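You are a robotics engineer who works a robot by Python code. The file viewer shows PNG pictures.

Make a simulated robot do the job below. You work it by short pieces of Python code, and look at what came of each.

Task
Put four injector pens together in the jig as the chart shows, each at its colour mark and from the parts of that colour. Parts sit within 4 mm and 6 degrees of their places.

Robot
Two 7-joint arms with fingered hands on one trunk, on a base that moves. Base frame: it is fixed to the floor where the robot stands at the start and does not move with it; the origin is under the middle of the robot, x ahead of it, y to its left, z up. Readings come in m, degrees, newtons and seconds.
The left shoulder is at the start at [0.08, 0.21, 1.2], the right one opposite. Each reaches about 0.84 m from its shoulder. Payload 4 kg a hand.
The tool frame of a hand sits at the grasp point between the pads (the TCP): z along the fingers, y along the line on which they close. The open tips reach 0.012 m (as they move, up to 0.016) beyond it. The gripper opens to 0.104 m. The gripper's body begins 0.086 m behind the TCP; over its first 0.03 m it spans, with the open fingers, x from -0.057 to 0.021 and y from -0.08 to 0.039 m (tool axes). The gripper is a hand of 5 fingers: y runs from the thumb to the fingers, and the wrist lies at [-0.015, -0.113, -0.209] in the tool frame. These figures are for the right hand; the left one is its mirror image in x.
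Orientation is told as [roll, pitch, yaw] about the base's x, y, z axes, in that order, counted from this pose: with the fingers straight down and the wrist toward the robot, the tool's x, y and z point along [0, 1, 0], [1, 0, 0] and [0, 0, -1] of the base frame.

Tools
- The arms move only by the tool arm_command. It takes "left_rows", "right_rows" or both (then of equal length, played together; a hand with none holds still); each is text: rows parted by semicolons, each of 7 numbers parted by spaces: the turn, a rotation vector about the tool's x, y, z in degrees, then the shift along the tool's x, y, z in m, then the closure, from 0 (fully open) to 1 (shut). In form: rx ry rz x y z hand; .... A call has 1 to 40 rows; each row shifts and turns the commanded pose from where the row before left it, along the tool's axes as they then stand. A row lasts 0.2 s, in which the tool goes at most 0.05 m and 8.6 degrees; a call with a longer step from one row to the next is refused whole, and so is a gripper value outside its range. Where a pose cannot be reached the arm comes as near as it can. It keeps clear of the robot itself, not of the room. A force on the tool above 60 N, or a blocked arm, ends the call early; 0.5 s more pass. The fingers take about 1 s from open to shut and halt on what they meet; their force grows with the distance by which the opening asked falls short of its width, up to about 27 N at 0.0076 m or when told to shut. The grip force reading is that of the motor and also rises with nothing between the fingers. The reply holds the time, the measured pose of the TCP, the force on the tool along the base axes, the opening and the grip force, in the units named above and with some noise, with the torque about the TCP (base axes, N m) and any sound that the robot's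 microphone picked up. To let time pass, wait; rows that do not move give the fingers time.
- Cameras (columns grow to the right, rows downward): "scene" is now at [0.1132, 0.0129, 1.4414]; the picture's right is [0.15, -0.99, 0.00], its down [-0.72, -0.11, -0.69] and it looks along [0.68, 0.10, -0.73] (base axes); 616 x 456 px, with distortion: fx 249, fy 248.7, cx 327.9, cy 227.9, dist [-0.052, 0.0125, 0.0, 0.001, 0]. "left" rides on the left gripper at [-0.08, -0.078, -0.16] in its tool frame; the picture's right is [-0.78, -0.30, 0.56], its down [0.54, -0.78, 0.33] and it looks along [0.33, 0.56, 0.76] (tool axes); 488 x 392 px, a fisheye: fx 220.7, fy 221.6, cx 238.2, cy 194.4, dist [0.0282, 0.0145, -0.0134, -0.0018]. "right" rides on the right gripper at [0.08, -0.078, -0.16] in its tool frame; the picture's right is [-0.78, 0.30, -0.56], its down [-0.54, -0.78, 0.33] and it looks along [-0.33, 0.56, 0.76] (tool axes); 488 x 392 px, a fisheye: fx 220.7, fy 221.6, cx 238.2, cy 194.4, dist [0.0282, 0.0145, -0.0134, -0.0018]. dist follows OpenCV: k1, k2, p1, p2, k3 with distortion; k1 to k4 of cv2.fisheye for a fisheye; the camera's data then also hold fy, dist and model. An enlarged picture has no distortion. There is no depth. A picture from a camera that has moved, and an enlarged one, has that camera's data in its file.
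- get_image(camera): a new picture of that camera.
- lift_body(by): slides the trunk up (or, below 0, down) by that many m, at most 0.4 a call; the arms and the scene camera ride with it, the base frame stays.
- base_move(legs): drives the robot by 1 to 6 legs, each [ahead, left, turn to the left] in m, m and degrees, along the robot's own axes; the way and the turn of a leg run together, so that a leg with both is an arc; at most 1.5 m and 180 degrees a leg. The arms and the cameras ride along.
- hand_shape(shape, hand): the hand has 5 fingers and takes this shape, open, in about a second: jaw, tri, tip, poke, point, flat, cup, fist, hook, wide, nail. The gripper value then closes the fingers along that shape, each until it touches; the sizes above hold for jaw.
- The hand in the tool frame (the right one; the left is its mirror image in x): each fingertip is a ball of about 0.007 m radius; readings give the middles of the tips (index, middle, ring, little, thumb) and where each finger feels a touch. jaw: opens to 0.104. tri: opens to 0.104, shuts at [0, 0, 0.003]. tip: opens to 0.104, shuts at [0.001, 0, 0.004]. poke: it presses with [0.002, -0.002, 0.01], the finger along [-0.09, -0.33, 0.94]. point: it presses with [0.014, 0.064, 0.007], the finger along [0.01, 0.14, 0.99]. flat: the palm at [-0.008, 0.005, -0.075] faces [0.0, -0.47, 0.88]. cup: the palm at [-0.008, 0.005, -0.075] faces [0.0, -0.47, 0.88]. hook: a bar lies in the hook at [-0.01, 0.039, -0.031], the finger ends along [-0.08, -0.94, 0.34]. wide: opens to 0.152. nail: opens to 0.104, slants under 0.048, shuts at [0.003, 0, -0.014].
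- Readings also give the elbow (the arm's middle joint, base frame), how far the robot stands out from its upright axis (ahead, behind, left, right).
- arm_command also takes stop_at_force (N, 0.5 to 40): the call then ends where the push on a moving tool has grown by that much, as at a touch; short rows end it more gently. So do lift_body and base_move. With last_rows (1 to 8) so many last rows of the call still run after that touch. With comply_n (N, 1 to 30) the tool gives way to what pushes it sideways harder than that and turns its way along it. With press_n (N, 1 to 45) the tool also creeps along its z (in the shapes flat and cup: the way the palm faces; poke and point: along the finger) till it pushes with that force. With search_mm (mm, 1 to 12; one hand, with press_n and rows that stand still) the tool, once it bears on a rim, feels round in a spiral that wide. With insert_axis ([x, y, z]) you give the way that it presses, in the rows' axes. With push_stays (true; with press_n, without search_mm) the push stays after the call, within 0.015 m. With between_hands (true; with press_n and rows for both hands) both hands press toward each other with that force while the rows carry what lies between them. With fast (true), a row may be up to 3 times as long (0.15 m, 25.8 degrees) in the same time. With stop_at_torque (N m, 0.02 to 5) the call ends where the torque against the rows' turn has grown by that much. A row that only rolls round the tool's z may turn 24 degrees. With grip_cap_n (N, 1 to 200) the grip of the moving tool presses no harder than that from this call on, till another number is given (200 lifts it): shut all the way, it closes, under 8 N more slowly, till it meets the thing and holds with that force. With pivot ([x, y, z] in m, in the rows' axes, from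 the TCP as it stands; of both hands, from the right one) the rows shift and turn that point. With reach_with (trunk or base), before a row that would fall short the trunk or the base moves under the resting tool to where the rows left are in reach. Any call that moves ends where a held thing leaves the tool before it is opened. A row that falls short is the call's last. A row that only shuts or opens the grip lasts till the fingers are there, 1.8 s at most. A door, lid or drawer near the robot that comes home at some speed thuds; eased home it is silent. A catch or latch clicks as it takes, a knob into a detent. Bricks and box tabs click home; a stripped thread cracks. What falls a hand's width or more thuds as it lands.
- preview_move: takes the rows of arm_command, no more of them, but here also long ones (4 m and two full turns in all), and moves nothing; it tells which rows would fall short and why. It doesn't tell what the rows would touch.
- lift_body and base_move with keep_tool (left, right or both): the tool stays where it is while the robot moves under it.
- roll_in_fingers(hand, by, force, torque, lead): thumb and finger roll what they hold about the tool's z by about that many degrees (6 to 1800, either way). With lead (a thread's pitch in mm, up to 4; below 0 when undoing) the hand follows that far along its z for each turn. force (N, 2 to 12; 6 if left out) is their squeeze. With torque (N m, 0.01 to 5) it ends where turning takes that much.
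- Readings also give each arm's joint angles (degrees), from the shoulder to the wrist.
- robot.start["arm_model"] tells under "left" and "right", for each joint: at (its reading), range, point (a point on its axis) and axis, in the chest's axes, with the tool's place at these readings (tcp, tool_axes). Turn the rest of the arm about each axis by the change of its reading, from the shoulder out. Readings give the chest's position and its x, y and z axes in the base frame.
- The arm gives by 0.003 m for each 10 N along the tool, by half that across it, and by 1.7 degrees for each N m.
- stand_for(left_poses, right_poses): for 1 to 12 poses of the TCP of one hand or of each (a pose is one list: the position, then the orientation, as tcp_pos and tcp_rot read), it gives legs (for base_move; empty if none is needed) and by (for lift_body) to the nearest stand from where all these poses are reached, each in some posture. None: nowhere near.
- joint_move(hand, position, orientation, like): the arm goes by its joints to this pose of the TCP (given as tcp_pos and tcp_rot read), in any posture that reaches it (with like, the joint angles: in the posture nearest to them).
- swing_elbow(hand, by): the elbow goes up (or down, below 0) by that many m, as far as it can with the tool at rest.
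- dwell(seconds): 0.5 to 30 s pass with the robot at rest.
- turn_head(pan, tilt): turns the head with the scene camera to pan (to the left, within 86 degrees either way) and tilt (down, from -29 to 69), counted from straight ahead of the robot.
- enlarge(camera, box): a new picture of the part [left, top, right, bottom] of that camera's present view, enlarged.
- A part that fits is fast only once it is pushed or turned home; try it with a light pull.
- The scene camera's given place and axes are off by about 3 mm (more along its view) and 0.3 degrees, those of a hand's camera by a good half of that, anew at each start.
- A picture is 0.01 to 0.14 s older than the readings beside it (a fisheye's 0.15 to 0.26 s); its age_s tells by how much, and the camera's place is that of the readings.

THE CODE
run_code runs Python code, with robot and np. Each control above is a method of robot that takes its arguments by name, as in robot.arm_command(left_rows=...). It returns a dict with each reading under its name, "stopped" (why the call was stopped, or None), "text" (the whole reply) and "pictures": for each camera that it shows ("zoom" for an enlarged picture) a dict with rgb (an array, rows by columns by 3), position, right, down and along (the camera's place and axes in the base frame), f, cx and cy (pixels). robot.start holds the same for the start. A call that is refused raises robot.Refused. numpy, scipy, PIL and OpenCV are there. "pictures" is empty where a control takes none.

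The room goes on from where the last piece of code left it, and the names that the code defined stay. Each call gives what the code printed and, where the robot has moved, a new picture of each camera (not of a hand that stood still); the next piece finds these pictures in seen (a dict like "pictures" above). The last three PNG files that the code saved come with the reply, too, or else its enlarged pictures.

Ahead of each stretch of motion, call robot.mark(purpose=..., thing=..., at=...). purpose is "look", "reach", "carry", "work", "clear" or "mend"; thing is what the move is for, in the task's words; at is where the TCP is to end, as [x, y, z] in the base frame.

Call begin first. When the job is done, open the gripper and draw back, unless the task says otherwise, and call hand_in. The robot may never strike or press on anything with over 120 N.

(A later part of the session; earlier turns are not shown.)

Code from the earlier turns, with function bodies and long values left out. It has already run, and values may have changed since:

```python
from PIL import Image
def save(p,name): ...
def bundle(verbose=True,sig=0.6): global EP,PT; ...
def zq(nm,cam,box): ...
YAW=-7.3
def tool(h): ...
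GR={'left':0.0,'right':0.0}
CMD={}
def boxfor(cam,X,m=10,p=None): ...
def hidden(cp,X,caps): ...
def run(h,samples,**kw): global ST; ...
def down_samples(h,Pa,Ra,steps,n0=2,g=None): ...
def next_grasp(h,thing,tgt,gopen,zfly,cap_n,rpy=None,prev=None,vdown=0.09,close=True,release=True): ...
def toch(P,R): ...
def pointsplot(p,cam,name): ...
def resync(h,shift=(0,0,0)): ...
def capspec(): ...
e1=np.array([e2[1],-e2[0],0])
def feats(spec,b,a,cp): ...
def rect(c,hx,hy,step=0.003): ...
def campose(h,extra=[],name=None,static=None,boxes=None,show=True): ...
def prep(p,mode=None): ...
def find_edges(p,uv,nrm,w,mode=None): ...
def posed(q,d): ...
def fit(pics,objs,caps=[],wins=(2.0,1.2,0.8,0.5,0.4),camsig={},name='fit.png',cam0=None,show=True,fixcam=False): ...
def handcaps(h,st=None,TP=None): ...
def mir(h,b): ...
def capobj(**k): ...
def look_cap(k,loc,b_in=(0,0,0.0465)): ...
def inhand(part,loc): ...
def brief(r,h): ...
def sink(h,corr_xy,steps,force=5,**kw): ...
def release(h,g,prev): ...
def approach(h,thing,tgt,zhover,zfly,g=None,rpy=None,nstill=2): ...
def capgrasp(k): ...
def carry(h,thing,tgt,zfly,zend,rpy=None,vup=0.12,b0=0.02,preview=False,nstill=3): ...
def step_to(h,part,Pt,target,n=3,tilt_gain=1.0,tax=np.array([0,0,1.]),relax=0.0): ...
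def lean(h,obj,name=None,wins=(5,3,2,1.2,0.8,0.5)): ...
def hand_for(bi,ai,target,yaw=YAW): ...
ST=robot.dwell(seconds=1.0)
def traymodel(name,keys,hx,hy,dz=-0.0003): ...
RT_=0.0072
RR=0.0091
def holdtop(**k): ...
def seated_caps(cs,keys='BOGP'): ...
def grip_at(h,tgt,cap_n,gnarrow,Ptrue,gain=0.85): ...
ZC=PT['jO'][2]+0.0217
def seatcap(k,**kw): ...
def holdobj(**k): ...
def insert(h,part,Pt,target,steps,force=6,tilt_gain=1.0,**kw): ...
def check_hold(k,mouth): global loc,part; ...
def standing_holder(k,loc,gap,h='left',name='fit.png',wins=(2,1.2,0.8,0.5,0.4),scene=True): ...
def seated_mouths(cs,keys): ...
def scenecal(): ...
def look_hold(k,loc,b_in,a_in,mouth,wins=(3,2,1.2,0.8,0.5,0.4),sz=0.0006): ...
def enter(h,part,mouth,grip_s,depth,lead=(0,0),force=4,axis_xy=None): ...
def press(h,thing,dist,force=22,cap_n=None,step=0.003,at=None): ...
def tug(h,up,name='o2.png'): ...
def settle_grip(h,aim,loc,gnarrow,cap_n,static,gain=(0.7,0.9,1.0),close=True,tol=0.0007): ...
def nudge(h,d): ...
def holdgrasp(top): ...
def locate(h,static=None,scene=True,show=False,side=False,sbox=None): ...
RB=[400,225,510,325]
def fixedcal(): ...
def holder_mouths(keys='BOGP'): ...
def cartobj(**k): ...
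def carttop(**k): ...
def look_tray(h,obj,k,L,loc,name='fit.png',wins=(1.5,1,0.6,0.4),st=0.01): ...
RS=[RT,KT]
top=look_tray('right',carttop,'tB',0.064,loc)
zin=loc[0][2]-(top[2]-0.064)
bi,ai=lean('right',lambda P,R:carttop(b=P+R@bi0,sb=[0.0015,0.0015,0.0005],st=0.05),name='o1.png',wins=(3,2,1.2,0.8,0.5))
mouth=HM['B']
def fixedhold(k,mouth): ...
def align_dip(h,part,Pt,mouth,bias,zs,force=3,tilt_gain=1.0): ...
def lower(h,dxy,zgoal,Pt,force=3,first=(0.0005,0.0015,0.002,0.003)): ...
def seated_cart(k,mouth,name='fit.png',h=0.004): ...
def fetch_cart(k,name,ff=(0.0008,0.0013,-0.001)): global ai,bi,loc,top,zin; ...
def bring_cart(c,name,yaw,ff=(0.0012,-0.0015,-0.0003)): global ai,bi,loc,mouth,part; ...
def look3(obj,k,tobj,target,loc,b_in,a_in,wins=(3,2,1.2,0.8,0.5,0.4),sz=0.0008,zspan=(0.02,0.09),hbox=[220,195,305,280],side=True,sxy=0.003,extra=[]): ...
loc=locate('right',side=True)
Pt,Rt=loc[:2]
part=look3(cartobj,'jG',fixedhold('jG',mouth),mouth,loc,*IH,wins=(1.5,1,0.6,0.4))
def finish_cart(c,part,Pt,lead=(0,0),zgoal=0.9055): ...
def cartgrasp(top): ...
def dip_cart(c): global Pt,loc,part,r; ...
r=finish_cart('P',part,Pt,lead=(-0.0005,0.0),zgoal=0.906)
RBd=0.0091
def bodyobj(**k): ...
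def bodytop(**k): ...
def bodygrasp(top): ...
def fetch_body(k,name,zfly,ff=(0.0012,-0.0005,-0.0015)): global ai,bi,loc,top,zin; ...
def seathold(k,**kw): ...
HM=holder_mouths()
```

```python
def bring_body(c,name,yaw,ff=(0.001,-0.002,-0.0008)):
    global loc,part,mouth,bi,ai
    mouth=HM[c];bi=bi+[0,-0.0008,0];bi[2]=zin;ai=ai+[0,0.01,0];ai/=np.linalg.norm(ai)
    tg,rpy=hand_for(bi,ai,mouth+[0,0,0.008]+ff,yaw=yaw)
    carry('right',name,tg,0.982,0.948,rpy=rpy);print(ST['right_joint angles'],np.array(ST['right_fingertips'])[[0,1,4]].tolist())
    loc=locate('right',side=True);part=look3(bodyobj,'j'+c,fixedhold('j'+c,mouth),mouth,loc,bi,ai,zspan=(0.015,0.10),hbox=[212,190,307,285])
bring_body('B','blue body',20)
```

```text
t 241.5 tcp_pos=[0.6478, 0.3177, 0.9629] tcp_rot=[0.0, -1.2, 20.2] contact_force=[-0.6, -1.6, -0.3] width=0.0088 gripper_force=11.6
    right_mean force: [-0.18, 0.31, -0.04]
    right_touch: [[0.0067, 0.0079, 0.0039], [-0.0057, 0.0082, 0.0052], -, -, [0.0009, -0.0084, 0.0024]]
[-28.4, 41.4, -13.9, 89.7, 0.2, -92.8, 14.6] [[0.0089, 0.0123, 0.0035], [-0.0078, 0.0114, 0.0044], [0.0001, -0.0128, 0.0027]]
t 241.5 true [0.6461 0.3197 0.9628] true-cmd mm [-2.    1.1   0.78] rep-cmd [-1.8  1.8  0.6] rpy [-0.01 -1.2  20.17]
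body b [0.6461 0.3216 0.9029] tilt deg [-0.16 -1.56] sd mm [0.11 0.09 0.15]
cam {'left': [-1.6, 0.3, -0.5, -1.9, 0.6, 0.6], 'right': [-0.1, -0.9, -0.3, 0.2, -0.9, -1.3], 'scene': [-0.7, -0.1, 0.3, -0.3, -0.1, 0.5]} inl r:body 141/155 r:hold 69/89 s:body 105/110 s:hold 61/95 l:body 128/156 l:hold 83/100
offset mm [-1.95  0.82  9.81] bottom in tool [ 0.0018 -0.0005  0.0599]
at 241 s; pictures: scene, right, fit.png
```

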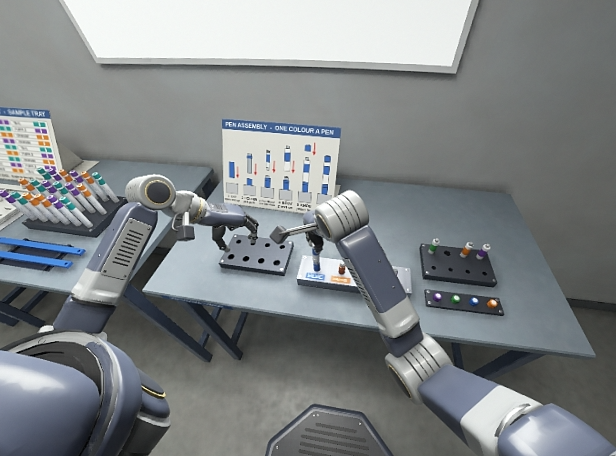

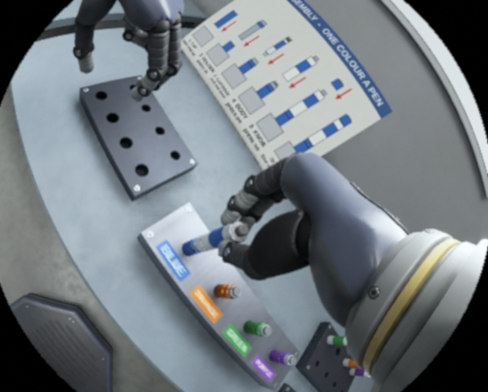

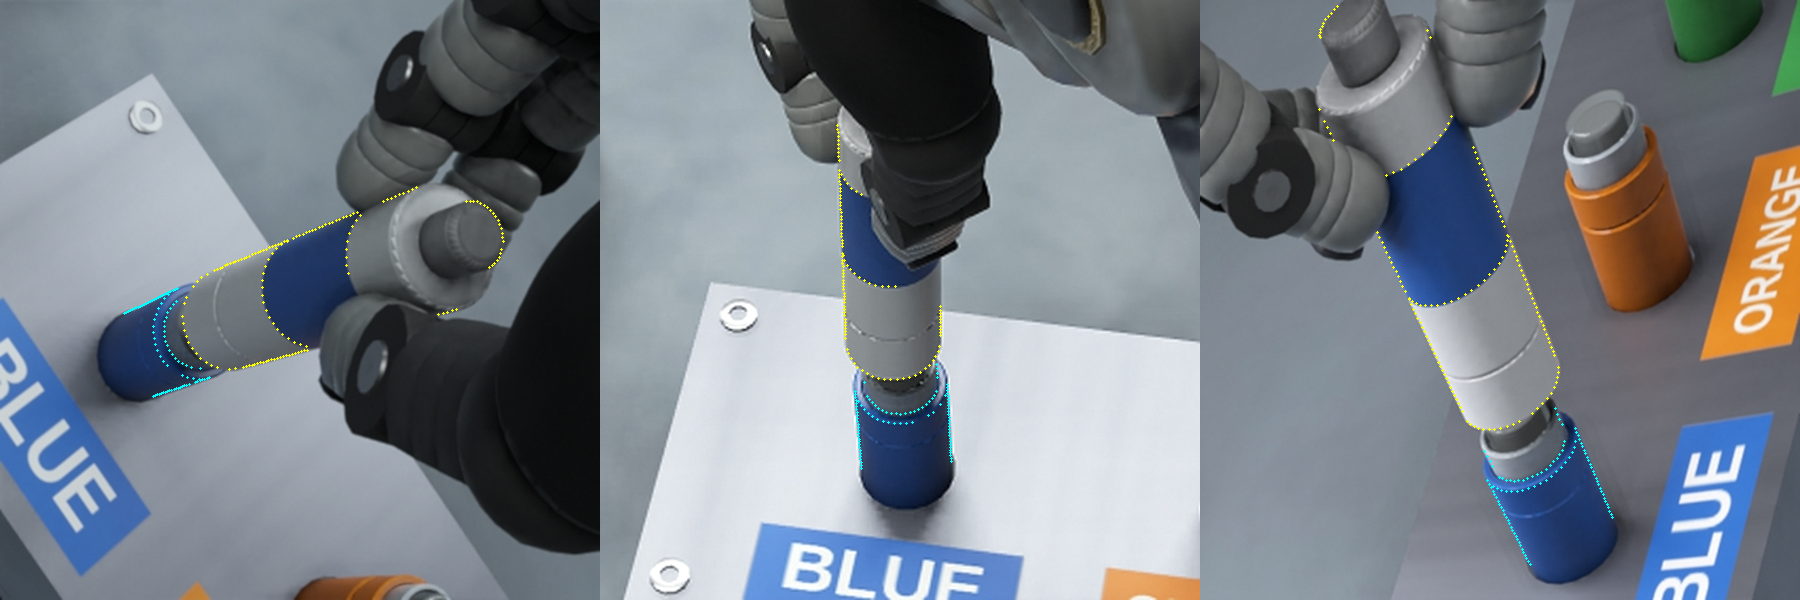

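```python
def dip_body(c,bias=None,tg=None):
    global loc,part,Pt,r
    IH=inhand(part,loc);off=part['b']-mouth
    if bias is None: bias=np.sign(off[:2])*np.minimum(np.abs(off[:2])*0.4,0.0007)
    r=align_dip('right',part,loc[0],mouth,bias,[0.0055,0.003,0.002],tilt_gain=(1.0 if np.linalg.norm(part['t'])>0.02 else 0) if tg is None else tg)
    loc=locate('right',side=True);Pt,Rt=loc[:2]
    print('by hand pose: offset',(Pt+Rt@IH[0]-mouth)*1000)
    part=look3(bodyobj,'j'+c,fixedhold('j'+c,mouth),mouth,loc,*IH,wins=(2,1.5,1,0.6,0.4),zspan=(0.015,0.10),hbox=[212,190,307,285],sz=0.0015)
dip_body('B')
```

```text
cmd step mm [ 1.42  1.14 -4.28] rpy [-1.45 -0.65 20.02]
t 243.4 tcp_pos=[0.6492, 0.3209, 0.9573] tcp_rot=[-1.3, -0.8, 20.2] contact_force=[0.1, -0.7, -0.6] width=0.0092 gripper_force=12.4
    right_mean force: [-0.22, -0.1, -0.21]
    right_touch: [[0.0056, 0.0074, 0.0036], [-0.0054, 0.0074, 0.0052], -, -, [0.0022, -0.0074, 0.0032]]
t 243.4 true [0.6477 0.3228 0.9547] true-cmd mm [-1.82  3.02  0.43] rep-cmd [-3.   2.9  0.7] rpy [-1.37 -0.7  20.17]
by hand pose: offset [-0.3554  2.3605  1.6515]
body b [0.6478 0.3224 0.8966] tilt deg [-0.79  0.56] sd mm [0.1  0.08 0.15]
cam {'left': [-1.7, 0.4, -0.4, -1.5, 0.3, 0.4], 'right': [1.2, -0.3, 0.0, -0.2, -1.2, -1.7], 'scene': [-0.7, -0.1, 0.4, -0.4, -0.3, 0.4]} inl r:body 145/154 r:hold 62/85 s:body 101/102 s:hold 64/93 l:body 135/163 l:hold 82/93
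offset mm [-0.33  1.56  3.55] bottom in tool [ 0.001  -0.0008  0.058 ]
at 243 s; pictures: scene, right, fit.png
```

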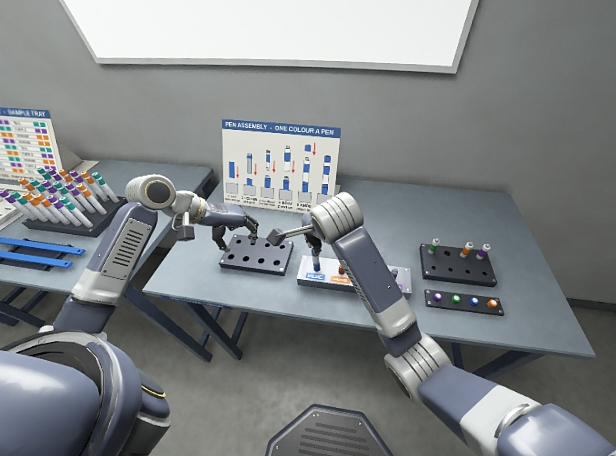

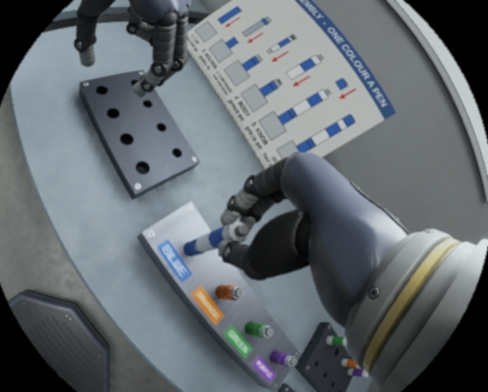

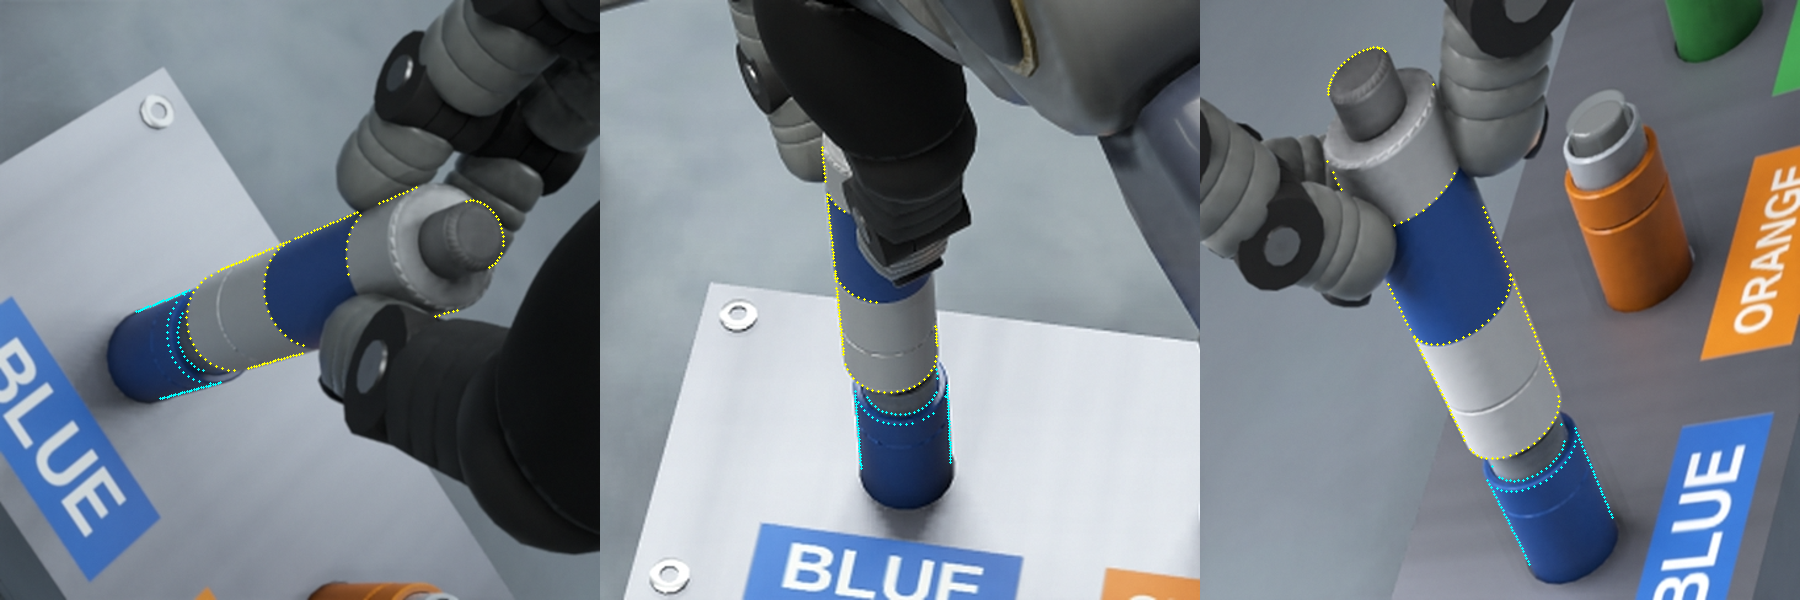

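```python
def seat_look(c,obj=bodyobj,b_in=None,sz=0.002):
    global loc,part,Pt
    IH=inhand(part,loc);loc=locate('right',side=True);Pt=loc[0]
    part=look3(obj,'j'+c,seathold('j'+c,spec=[('sil',RR,0.027,0.053)],modes=[1]),mouth,loc,*IH,wins=(2,1.5,1,0.6,0.4),zspan=(0.015,0.10),hbox=[212,190,307,285],sz=sz)
    print('gap to ring mm',(part['b'][2]-(mouth[2]-0.007))*1000)
P,R=CMD['right'];Pa=P+[0.0001,-0.0012,0]
robot.mark(purpose='work',thing='blue body',at=[0.648,0.321,0.947])
r=run('right',[(Pa-[0,0,z],R,1.0) for z in [0.0003,0.001,0.0022,0.0035,0.005,0.0065,0.007,0.007,0.007]],stop_at_force=5)
if r['stopped']: CMD['right']=(np.array([Pa[0],Pa[1],tool('right')[0][2]-0.0005]),R)
seat_look('B')
```

```text
t 245.5 tcp_pos=[0.6479, 0.3206, 0.9487] tcp_rot=[-1.3, -0.8, 20.2] contact_force=[-0.2, 0.4, 0.0] width=0.0088 gripper_force=12.3
    right_mean force: [-0.35, -0.28, 0.02]
    right_touch: [[0.0075, 0.0079, 0.0043], [-0.0062, 0.0085, 0.005], -, -, [0.0007, -0.0082, 0.0029]]
t 245.5 true [0.647  0.3214 0.9481] true-cmd mm [-2.58  2.86  0.86] rep-cmd [-2.4  3.   1.3] rpy [-1.31 -0.8  20.17]
body b [0.6477 0.3208 0.8885] tilt deg [-0.63  1.22] sd mm [0.29 0.27 0.39]
hold b [0.6482 0.3208 0.8312] tilt deg [-0.16  0.06] sd mm [0.3  0.29 0.3 ]
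cam {'left': [-1.6, 0.3, -0.4, -1.3, 0.1, 0.4], 'right': [0.0, -0.2, -0.5, 0.1, -0.5, -0.9], 'scene': [-0.7, -0.1, 0.4, -0.2, -0.5, 0.5]} inl r:body 146/151 r:hold 43/47 s:body 100/103 s:hold 42/49 l:body 141/168 l:hold 52/52
offset mm [-0.43 -0.02 -4.54] bottom in tool [ 0.0006 -0.0004  0.0596]
gap to ring mm 2.461065442130761
at 245 s; pictures: scene, right, fit.png
```

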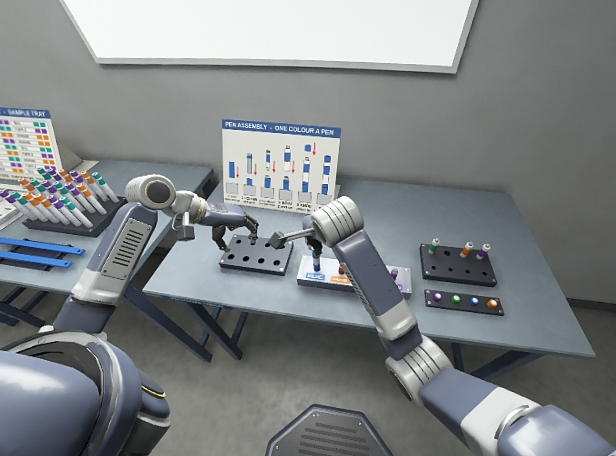

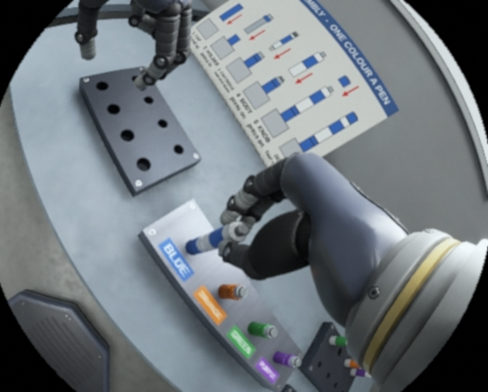

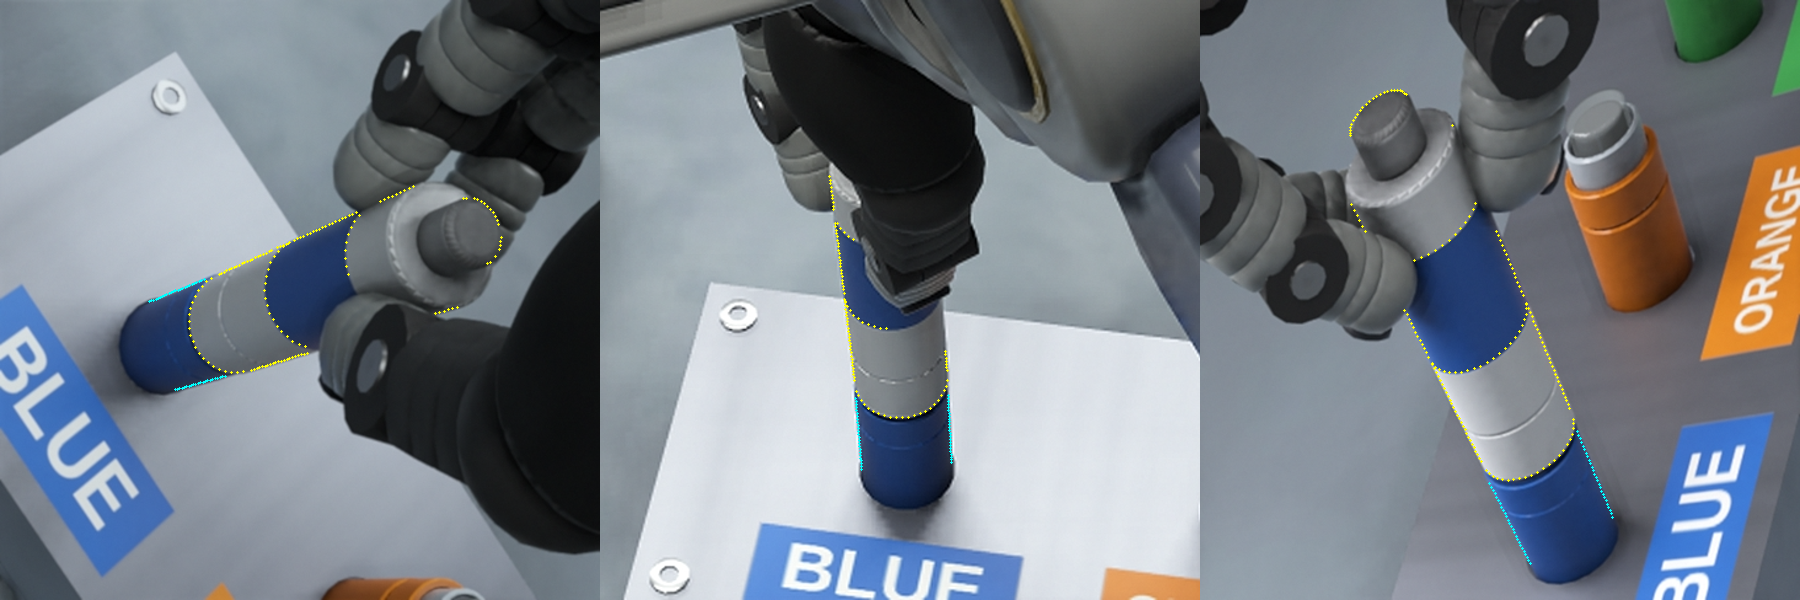

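```python
r=press('right','blue body',0.007)
print(r['text'][-400:])
seat_look('B')
```

```text
t 247.0 tcp_pos=[0.6484, 0.3201, 0.9459] tcp_rot=[-1.5, -0.8, 20.3] contact_force=[0.3, 0.2, 8.3] width=0.0089 gripper_force=11.7
    right_mean force: [0.07, 0.1, 7.28]
    right_touch: [[0.0063, 0.0083, 0.004], [-0.006, 0.0079, 0.0049], -, -, [0.0017, -0.008, 0.0031]]
    heard: snap
tips [[0.0089, 0.0123, 0.0035], [-0.0085, 0.0109, 0.0043], [0.0001, -0.0128, 0.0027]]
ight_elbow: [0.3694, 0.119, 0.9602]
right joints allow a turn about the tool's z of: [120.0, -130.0]
trunk travel left (down, up): [-0.577, 0.263]
robot x, y, heading: [0.1475, 0.2788, -7.4]
stands out: [0.546, 0.27, 0.519, 0.296]
chest position: [0.1483, 0.2781, 1.2027]
chest axes: [[0.992, -0.1259, -0.0016], [0.1259, 0.992, -0.0014], [0.0018, 0.0012, 1.0]]
head pan, tilt: [8.7, 46.6]
heard: snap
t 247.0 true [0.6478 0.3215 0.944 ] true-cmd mm [-1.77  2.94  3.75] rep-cmd [-2.4  3.   4.1] rpy [-1.58 -0.77 20.11]
body b [0.6478 0.3213 0.8862] tilt deg [-0.46  0.7 ] sd mm [0.29 0.28 0.41]
hold b [0.6482 0.3209 0.8312] tilt deg [-0.24  0.24] sd mm [0.3  0.29 0.3 ]
cam {'left': [-1.7, 0.3, -0.4, -0.8, 0.1, 0.9], 'right': [0.8, -0.2, -0.1, -0.2, -0.9, -1.2], 'scene': [-0.8, -0.0, 0.4, -0.3, 0.1, 0.4]} inl r:body 139/157 r:hold 35/43 s:body 100/103 s:hold 39/46 l:body 133/168 l:hold 47/48
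offset mm [-0.25  0.49 -6.88] bottom in tool [ 0.0014 -0.0008  0.0578]
gap to ring mm 0.12076352401335644
at 247 s; pictures: scene, fit.png
```

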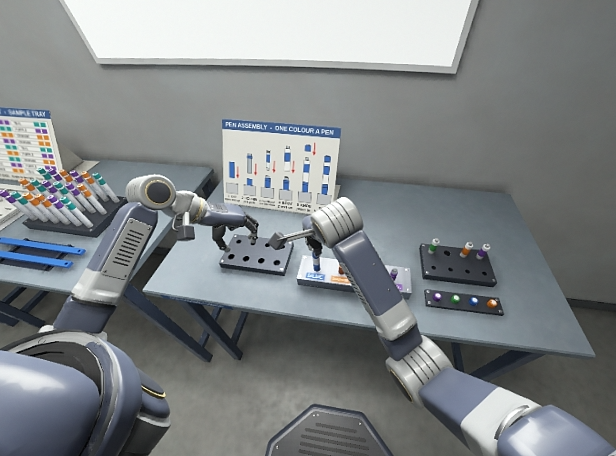

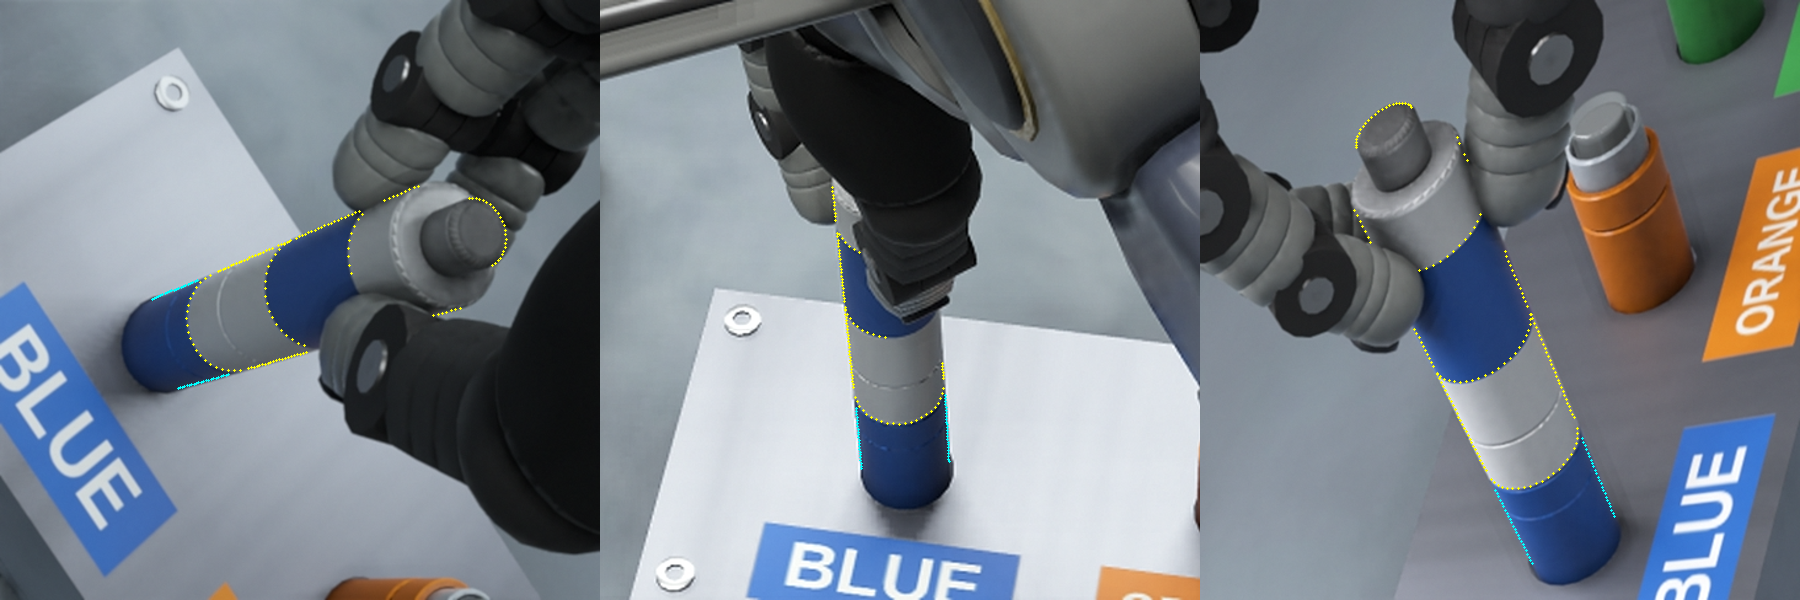

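```python
r=tug('right',0.006)
X=[PT['jB']+[0,0,0.0],PT['jB']+[0,0,0.05]]
save(zq('t','left',boxfor('left',X,12)),'o1.png')
seat_look('B',sz=0.003)
```

```text
t 248.0 tcp_pos=[0.6472, 0.3196, 0.9473] tcp_rot=[-1.6, -0.3, 20.2] contact_force=[0.4, 0.1, -0.9] width=0.0088 gripper_force=12.4
    right_touch: [[0.0068, 0.0085, 0.0039], [-0.0059, 0.008, 0.0056], -, -, [0.0015, -0.0072, 0.0032]]
t 248.0 true [0.6463 0.3204 0.9466] true-cmd mm [-3.32  1.84  0.39] rep-cmd [-2.2  3.3  1.1] rpy [-1.53 -0.3  20.16]
body b [0.6472 0.3208 0.8874] tilt deg [-1.    0.55] sd mm [0.29 0.28 0.4 ]
hold b [0.648  0.3207 0.8312] tilt deg [-0.59 -0.12] sd mm [0.3  0.29 0.3 ]
cam {'left': [-1.7, 0.4, -0.5, -1.1, -0.4, 0.7], 'right': [-0.8, -1.3, -0.9, -1.0, -0.2, -0.5], 'scene': [-0.8, -0.1, 0.4, -0.2, -0.2, 0.2]} inl r:body 145/155 r:hold 39/43 s:body 98/103 s:hold 42/48 l:body 152/169 l:hold 48/51
offset mm [-0.94 -0.04 -5.7 ] bottom in tool [0.0016 0.0007 0.0592]
gap to ring mm 1.3042066970447852
at 248 s; pictures: scene, o2.png, o1.png, fit.png
```

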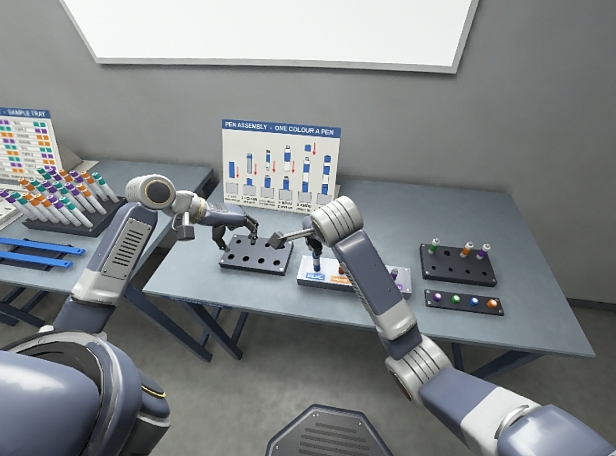

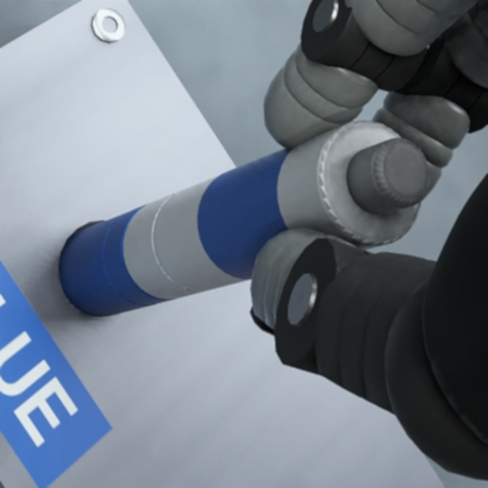

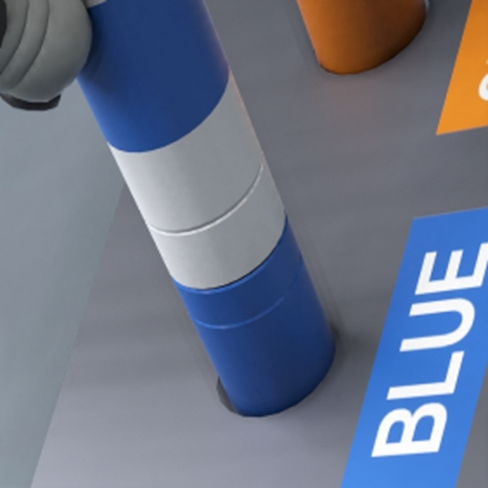

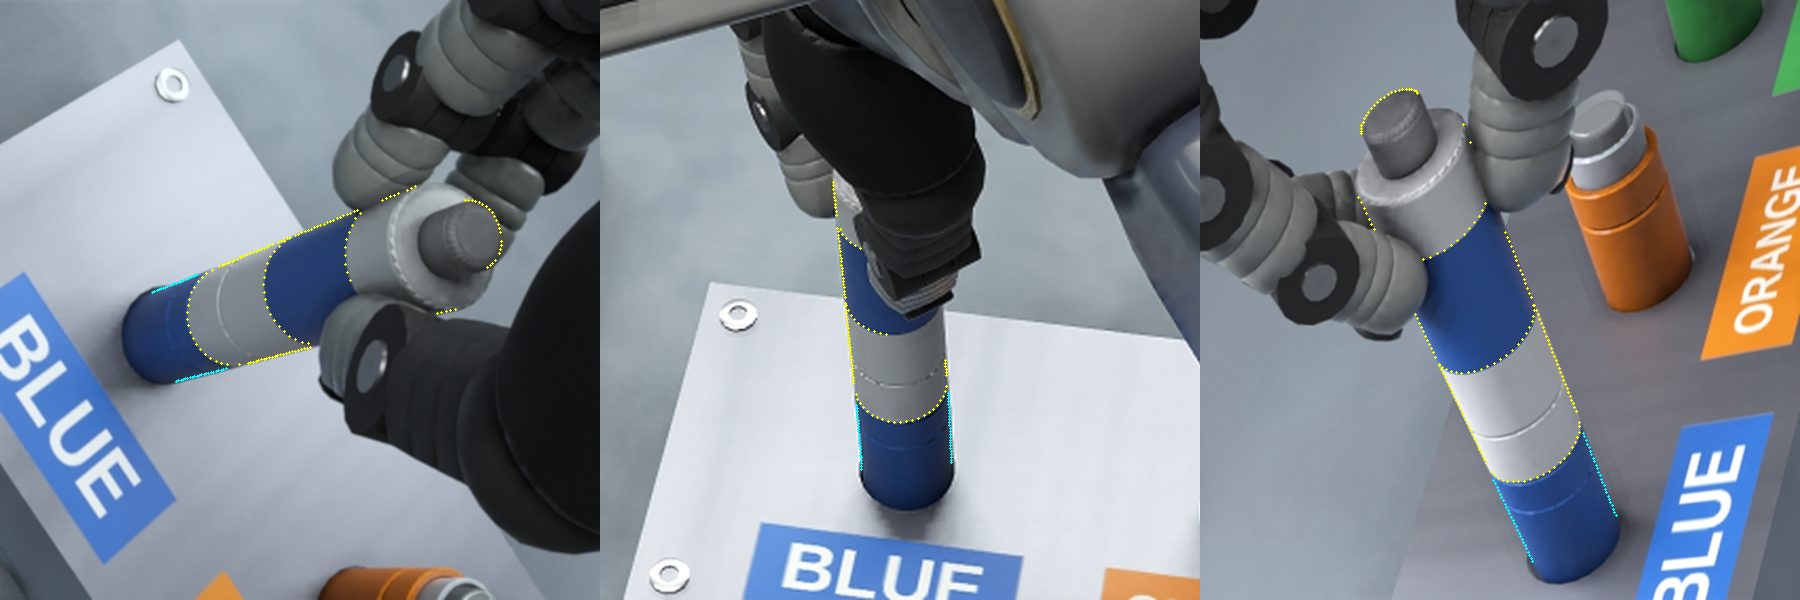

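```python
release('right',0.70,'blue body')
fetch_body('bO','orange body',0.987)
```

```text
t 249.7 tcp_pos=[0.6473, 0.3197, 0.9477] tcp_rot=[-1.6, -0.3, 20.2] contact_force=[0.2, -0.1, 1.0] width=0.0284 gripper_force=0.0
    right_mean force: [-0.02, 0.17, -0.01]
t 253.9 tcp_pos=[0.7134, -0.1189, 0.9207] tcp_rot=[0.0, 0.4, -7.1] contact_force=[0.0, -0.8, 0.1] width=0.0284 gripper_force=0.1
    right_mean force: [-0.17, -0.17, -0.05]
t 253.9 true [ 0.7123 -0.1186  0.9202] true-cmd mm [-2.03  1.84  0.23] rep-cmd [-1.9  2.5 -1.1] rpy [ 0.02  0.44 -7.07]
body b [ 0.713  -0.1206  0.8253] tilt deg [ 0.37 -0.05] sd mm [0.21 0.23 0.25]
 inl r:body 58/115 s:body 85/117
top minus map mm [ 0.0974 -0.7117  1.1351]
hand minus aim [-0.9294  2.0507 32.4592]
t 255.4 true [ 0.7121 -0.1204  0.8887] true-cmd mm [-2.8   1.47  1.11] rep-cmd [-1.9  1.3  0.8] rpy [ 0.03  0.4  -6.95]
left to go mm [ 1.14 -0.25 -0.88]
t 257.4 tcp_pos=[0.7132, -0.1211, 0.8884] tcp_rot=[-0.1, 0.3, -7.0] contact_force=[-0.3, -0.7, -0.5] width=0.0115 gripper_force=12.5
    right_mean force: [0.15, -0.29, 0.34]
    right_touch: [[0.0062, 0.0079, 0.0042], [-0.006, 0.0088, 0.0042], -, -, [0.0006, -0.008, 0.003]]
tips [[0.008, 0.012, 0.0038], [-0.0091, 0.0112, 0.0035], [-0.0001, -0.0131, 0.0032]]
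t 257.4 true [ 0.7138 -0.1201  0.888 ] true-cmd mm [-1.88  1.82  1.11] rep-cmd [-2.1  2.1  1. ] rpy [-0.    0.34 -6.94]
bottom below TCP 0.06275884339543725
body b [ 0.7133 -0.1202  0.8252] tilt deg [1.03 0.37] sd mm [0.33 0.32 0.3 ]
 inl r:body 66/83
bottom in tool [-0.0004  0.0001  0.0627] axis in tool [0.4609 0.6778]
at 257 s; pictures: scene, right, fit.png, o1.png
```

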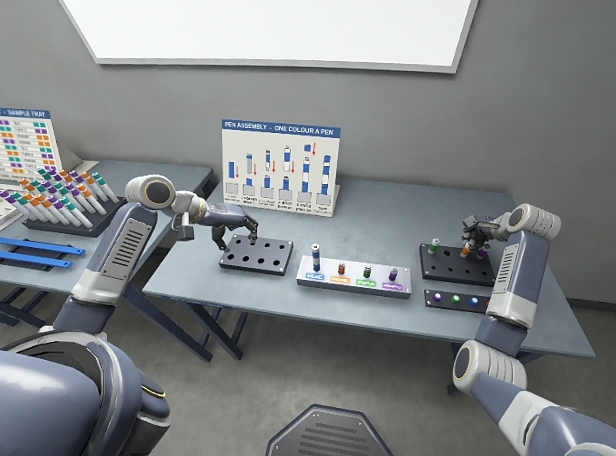

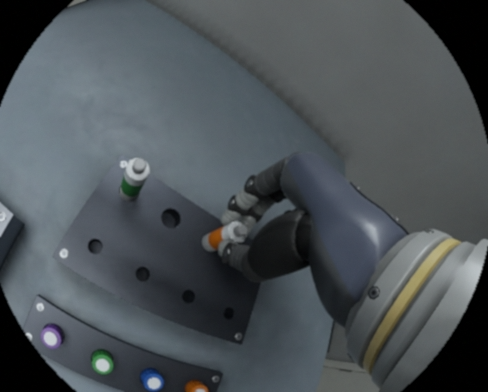

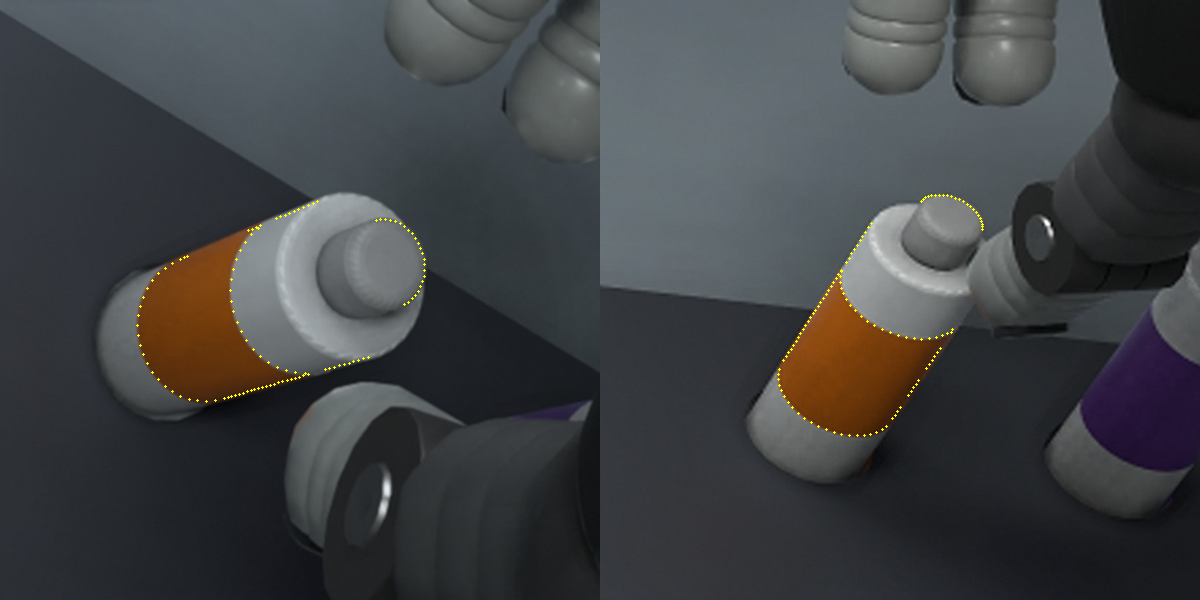

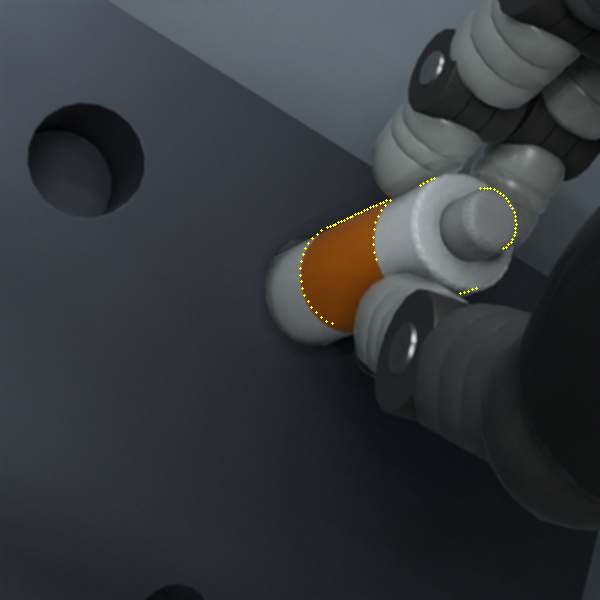

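```python
bring_body('O','orange body',10)
```

```text
t 261.3 tcp_pos=[0.6376, 0.2509, 0.9625] tcp_rot=[0.2, -1.0, 10.1] contact_force=[-0.4, 0.9, 0.0] width=0.0115 gripper_force=12.3
    right_mean force: [0.04, 0.21, 0.2]
    right_touch: [[0.0054, 0.008, 0.004], [-0.0054, 0.0084, 0.0036], -, -, [0.0003, -0.0074, 0.0032]]
[-23.4, 36.3, -12.4, 98.7, -3.7, -97.7, 16.9] [[0.008, 0.012, 0.0038], [-0.0091, 0.0112, 0.0035], [-0.0001, -0.0131, 0.0032]]
t 261.3 true [0.6374 0.2522 0.9628] true-cmd mm [-2.73  3.45 -0.74] rep-cmd [-2.1  5.4 -1.2] rpy [ 0.45 -0.98 10.09]
body b [0.6367 0.2517 0.9004] tilt deg [1.03 0.61] sd mm [0.1  0.09 0.13]
cam {'left': [0.1, 0.5, -0.5, -0.3, -0.3, 0.4], 'right': [-0.8, -1.8, 0.1, -1.0, 0.0, 0.8], 'scene': [0.1, 0.2, -0.9, -0.8, 0.1, -0.5]} inl r:body 138/151 r:hold 75/82 s:body 94/108 s:hold 53/80 l:body 126/170 l:hold 71/100
offset mm [-3.07  0.82  6.86] bottom in tool [-0.0008 -0.0018  0.0623]
at 261 s; pictures: scene, right, fit.png
```

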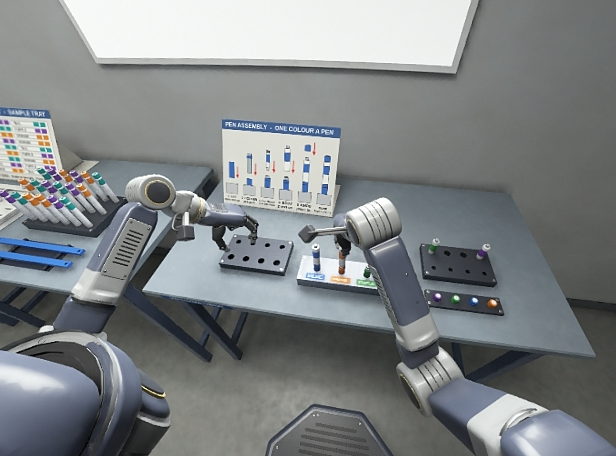

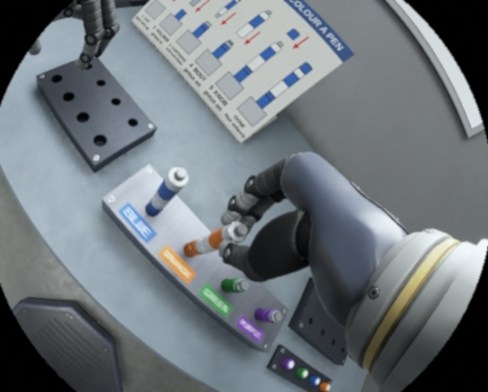

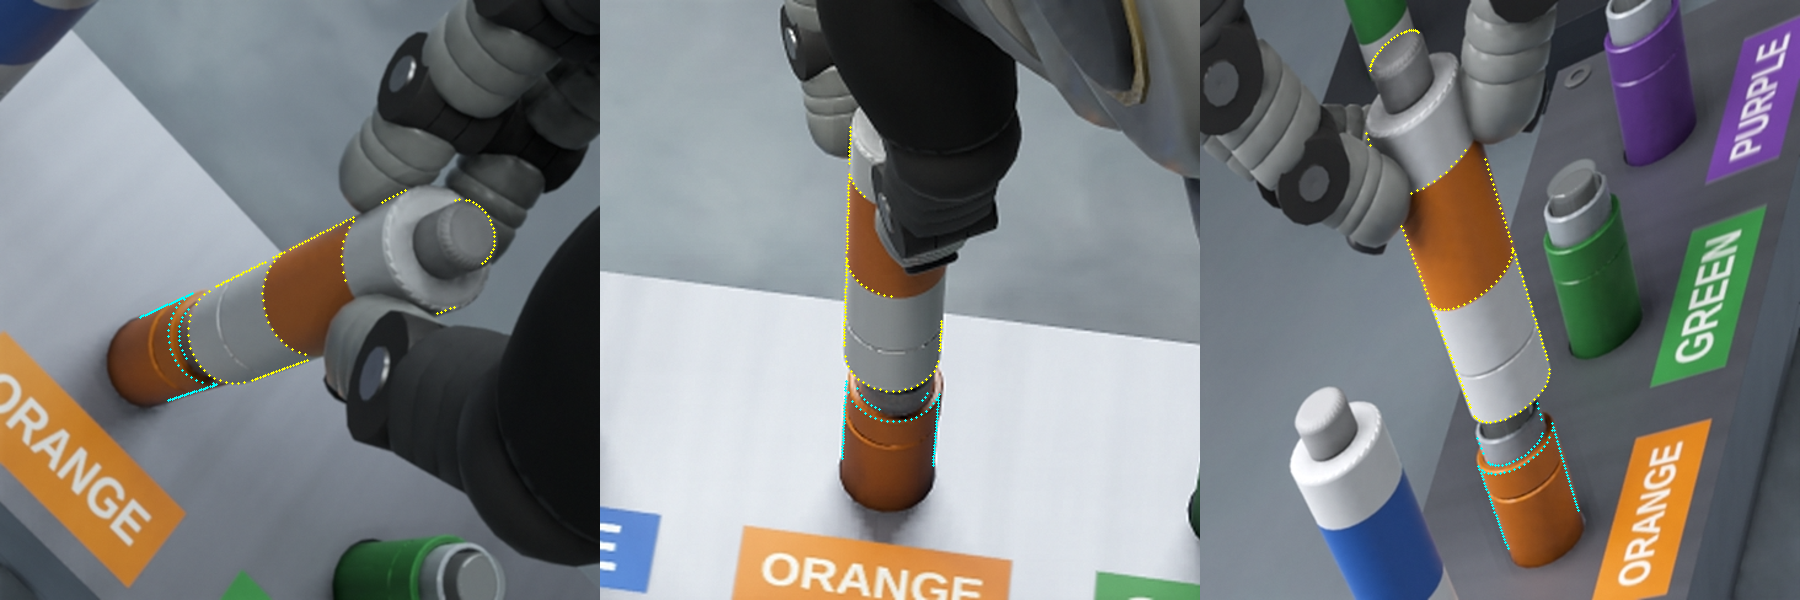

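```python
dip_body('O')
```

```text
cmd step mm [ 1.25 -1.16 -1.35] rpy [ 0.89 -2.37  9.98]
t 263.1 tcp_pos=[0.6386, 0.248, 0.959] tcp_rot=[0.9, -2.2, 10.2] contact_force=[0.1, 0.1, 0.1] width=0.0115 gripper_force=11.5
    right_mean force: [0.06, 0.07, -0.17]
    right_touch: [[0.0062, 0.0082, 0.0039], [-0.0065, 0.0083, 0.004], -, -, [-0.0001, -0.0082, 0.0035]]
t 263.1 true [0.6392 0.2505 0.9598] true-cmd mm [-2.19  2.91  1.14] rep-cmd [-2.2  2.8  0.6] rpy [ 0.8  -2.06 10.09]
by hand pose: offset [-0.1907 -0.2924  3.8762]
body b [0.6396 0.2504 0.8976] tilt deg [-0.04 -0.04] sd mm [0.11 0.09 0.14]
cam {'left': [0.3, 0.7, -0.6, -1.1, -0.2, 1.0], 'right': [-0.0, -0.1, 0.4, 0.8, -0.5, -1.3], 'scene': [-0.5, 0.0, 0.1, -0.6, -0.0, -0.0]} inl r:body 136/148 r:hold 78/88 s:body 94/105 s:hold 55/89 l:body 125/169 l:hold 66/101
offset mm [-0.12 -0.44  4.01] bottom in tool [-0.001  -0.0018  0.0622]
at 263 s; pictures: scene, fit.png
```

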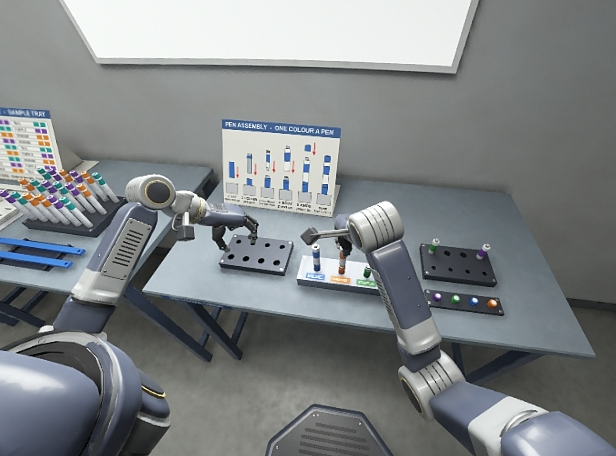

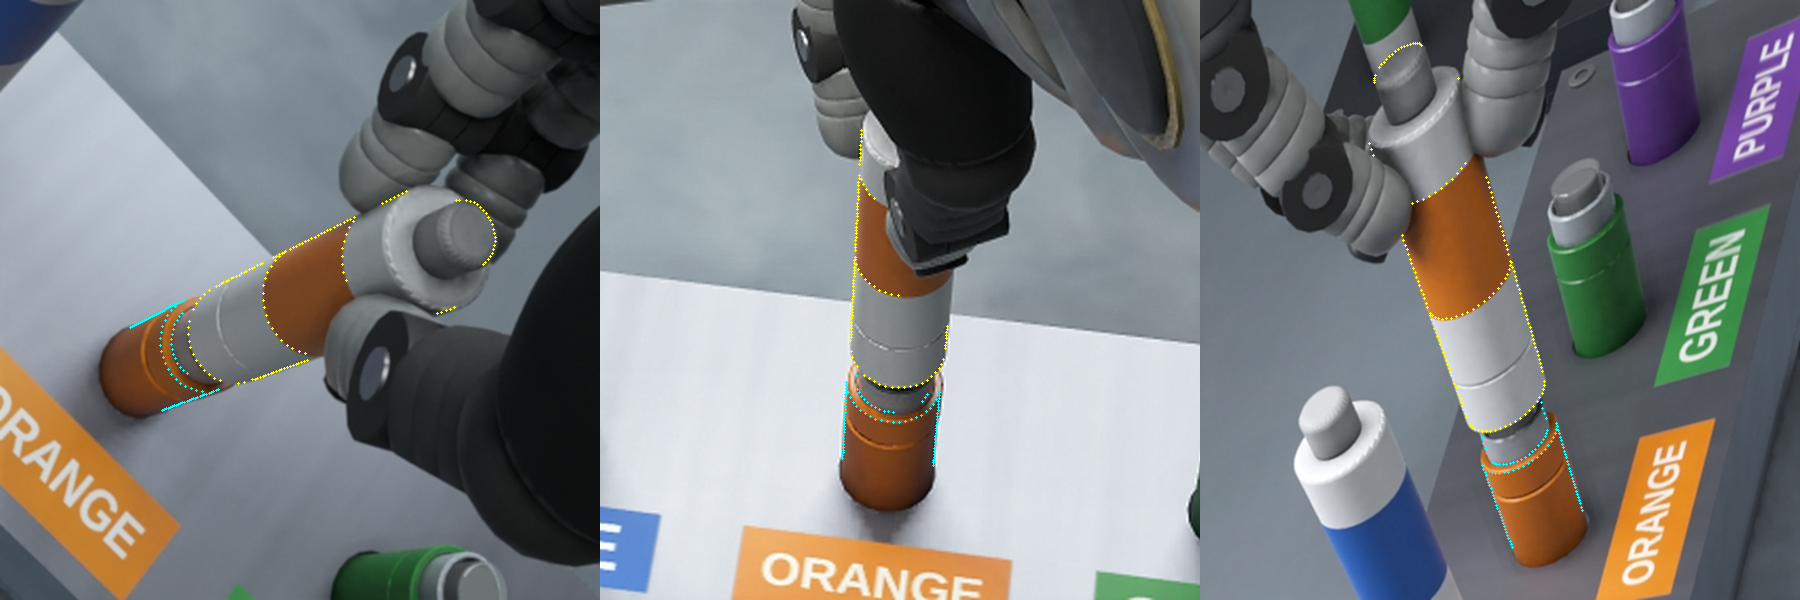

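```python
def slide_on(c,name,depth=0.0043,dxy=(0,0),stop=5):
    global r
    P,R=CMD['right'];tot=part['b'][2]-(mouth[2]-depth);zs=list(np.linspace(0,tot,int(np.ceil(tot/0.0022))+1)[1:])
    Pa=P+[dxy[0],dxy[1],0]
    r=run('right',[(Pa-[0,0,z],R,GR['right']) for z in zs+[tot]*2],stop_at_force=stop)
    if r['stopped']: CMD['right']=(np.array([Pa[0],Pa[1],tool('right')[0][2]]),R)
    return r
r=slide_on('O','orange body')
print(r['stopped'],r['right_mean force'] if 'right_mean force' in r else None)
seat_look('O',sz=0.003)
```

```text
t 264.5 tcp_pos=[0.6399, 0.2491, 0.9506] tcp_rot=[0.9, -2.2, 10.2] contact_force=[0.4, 0.4, -0.1] width=0.0115 gripper_force=11.6
    right_mean force: [0.12, 0.18, -0.52]
    right_touch: [[0.0058, 0.0082, 0.0041], [-0.0067, 0.0084, 0.0048], -, -, [0.0003, -0.0082, 0.0026]]
None [0.12, 0.18, -0.52]
t 264.5 true [0.6392 0.2497 0.9519] true-cmd mm [-2.17  2.12  1.56] rep-cmd [-3.   2.3  1.4] rpy [ 0.82 -2.13 10.1 ]
body b [0.6396 0.2503 0.89  ] tilt deg [-0.06 -0.19] sd mm [0.29 0.28 0.43]
hold b [0.6395 0.2514 0.8312] tilt deg [ 0.03 -0.16] sd mm [0.31 0.3  0.3 ]
cam {'left': [0.3, 0.7, -0.5, -1.1, -0.5, 0.6], 'right': [0.6, -0.2, 0.0, 0.2, -0.3, 1.1], 'scene': [-0.3, 0.1, -0.3, -0.1, -0.1, 0.1]} inl r:body 136/153 r:hold 45/49 s:body 98/105 s:hold 35/49 l:body 129/171 l:hold 37/52
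offset mm [-0.17 -0.59 -3.55] bottom in tool [-0.0003 -0.0018  0.0619]
gap to ring mm 3.454393463152128
at 265 s; pictures: scene, right, fit.png
```

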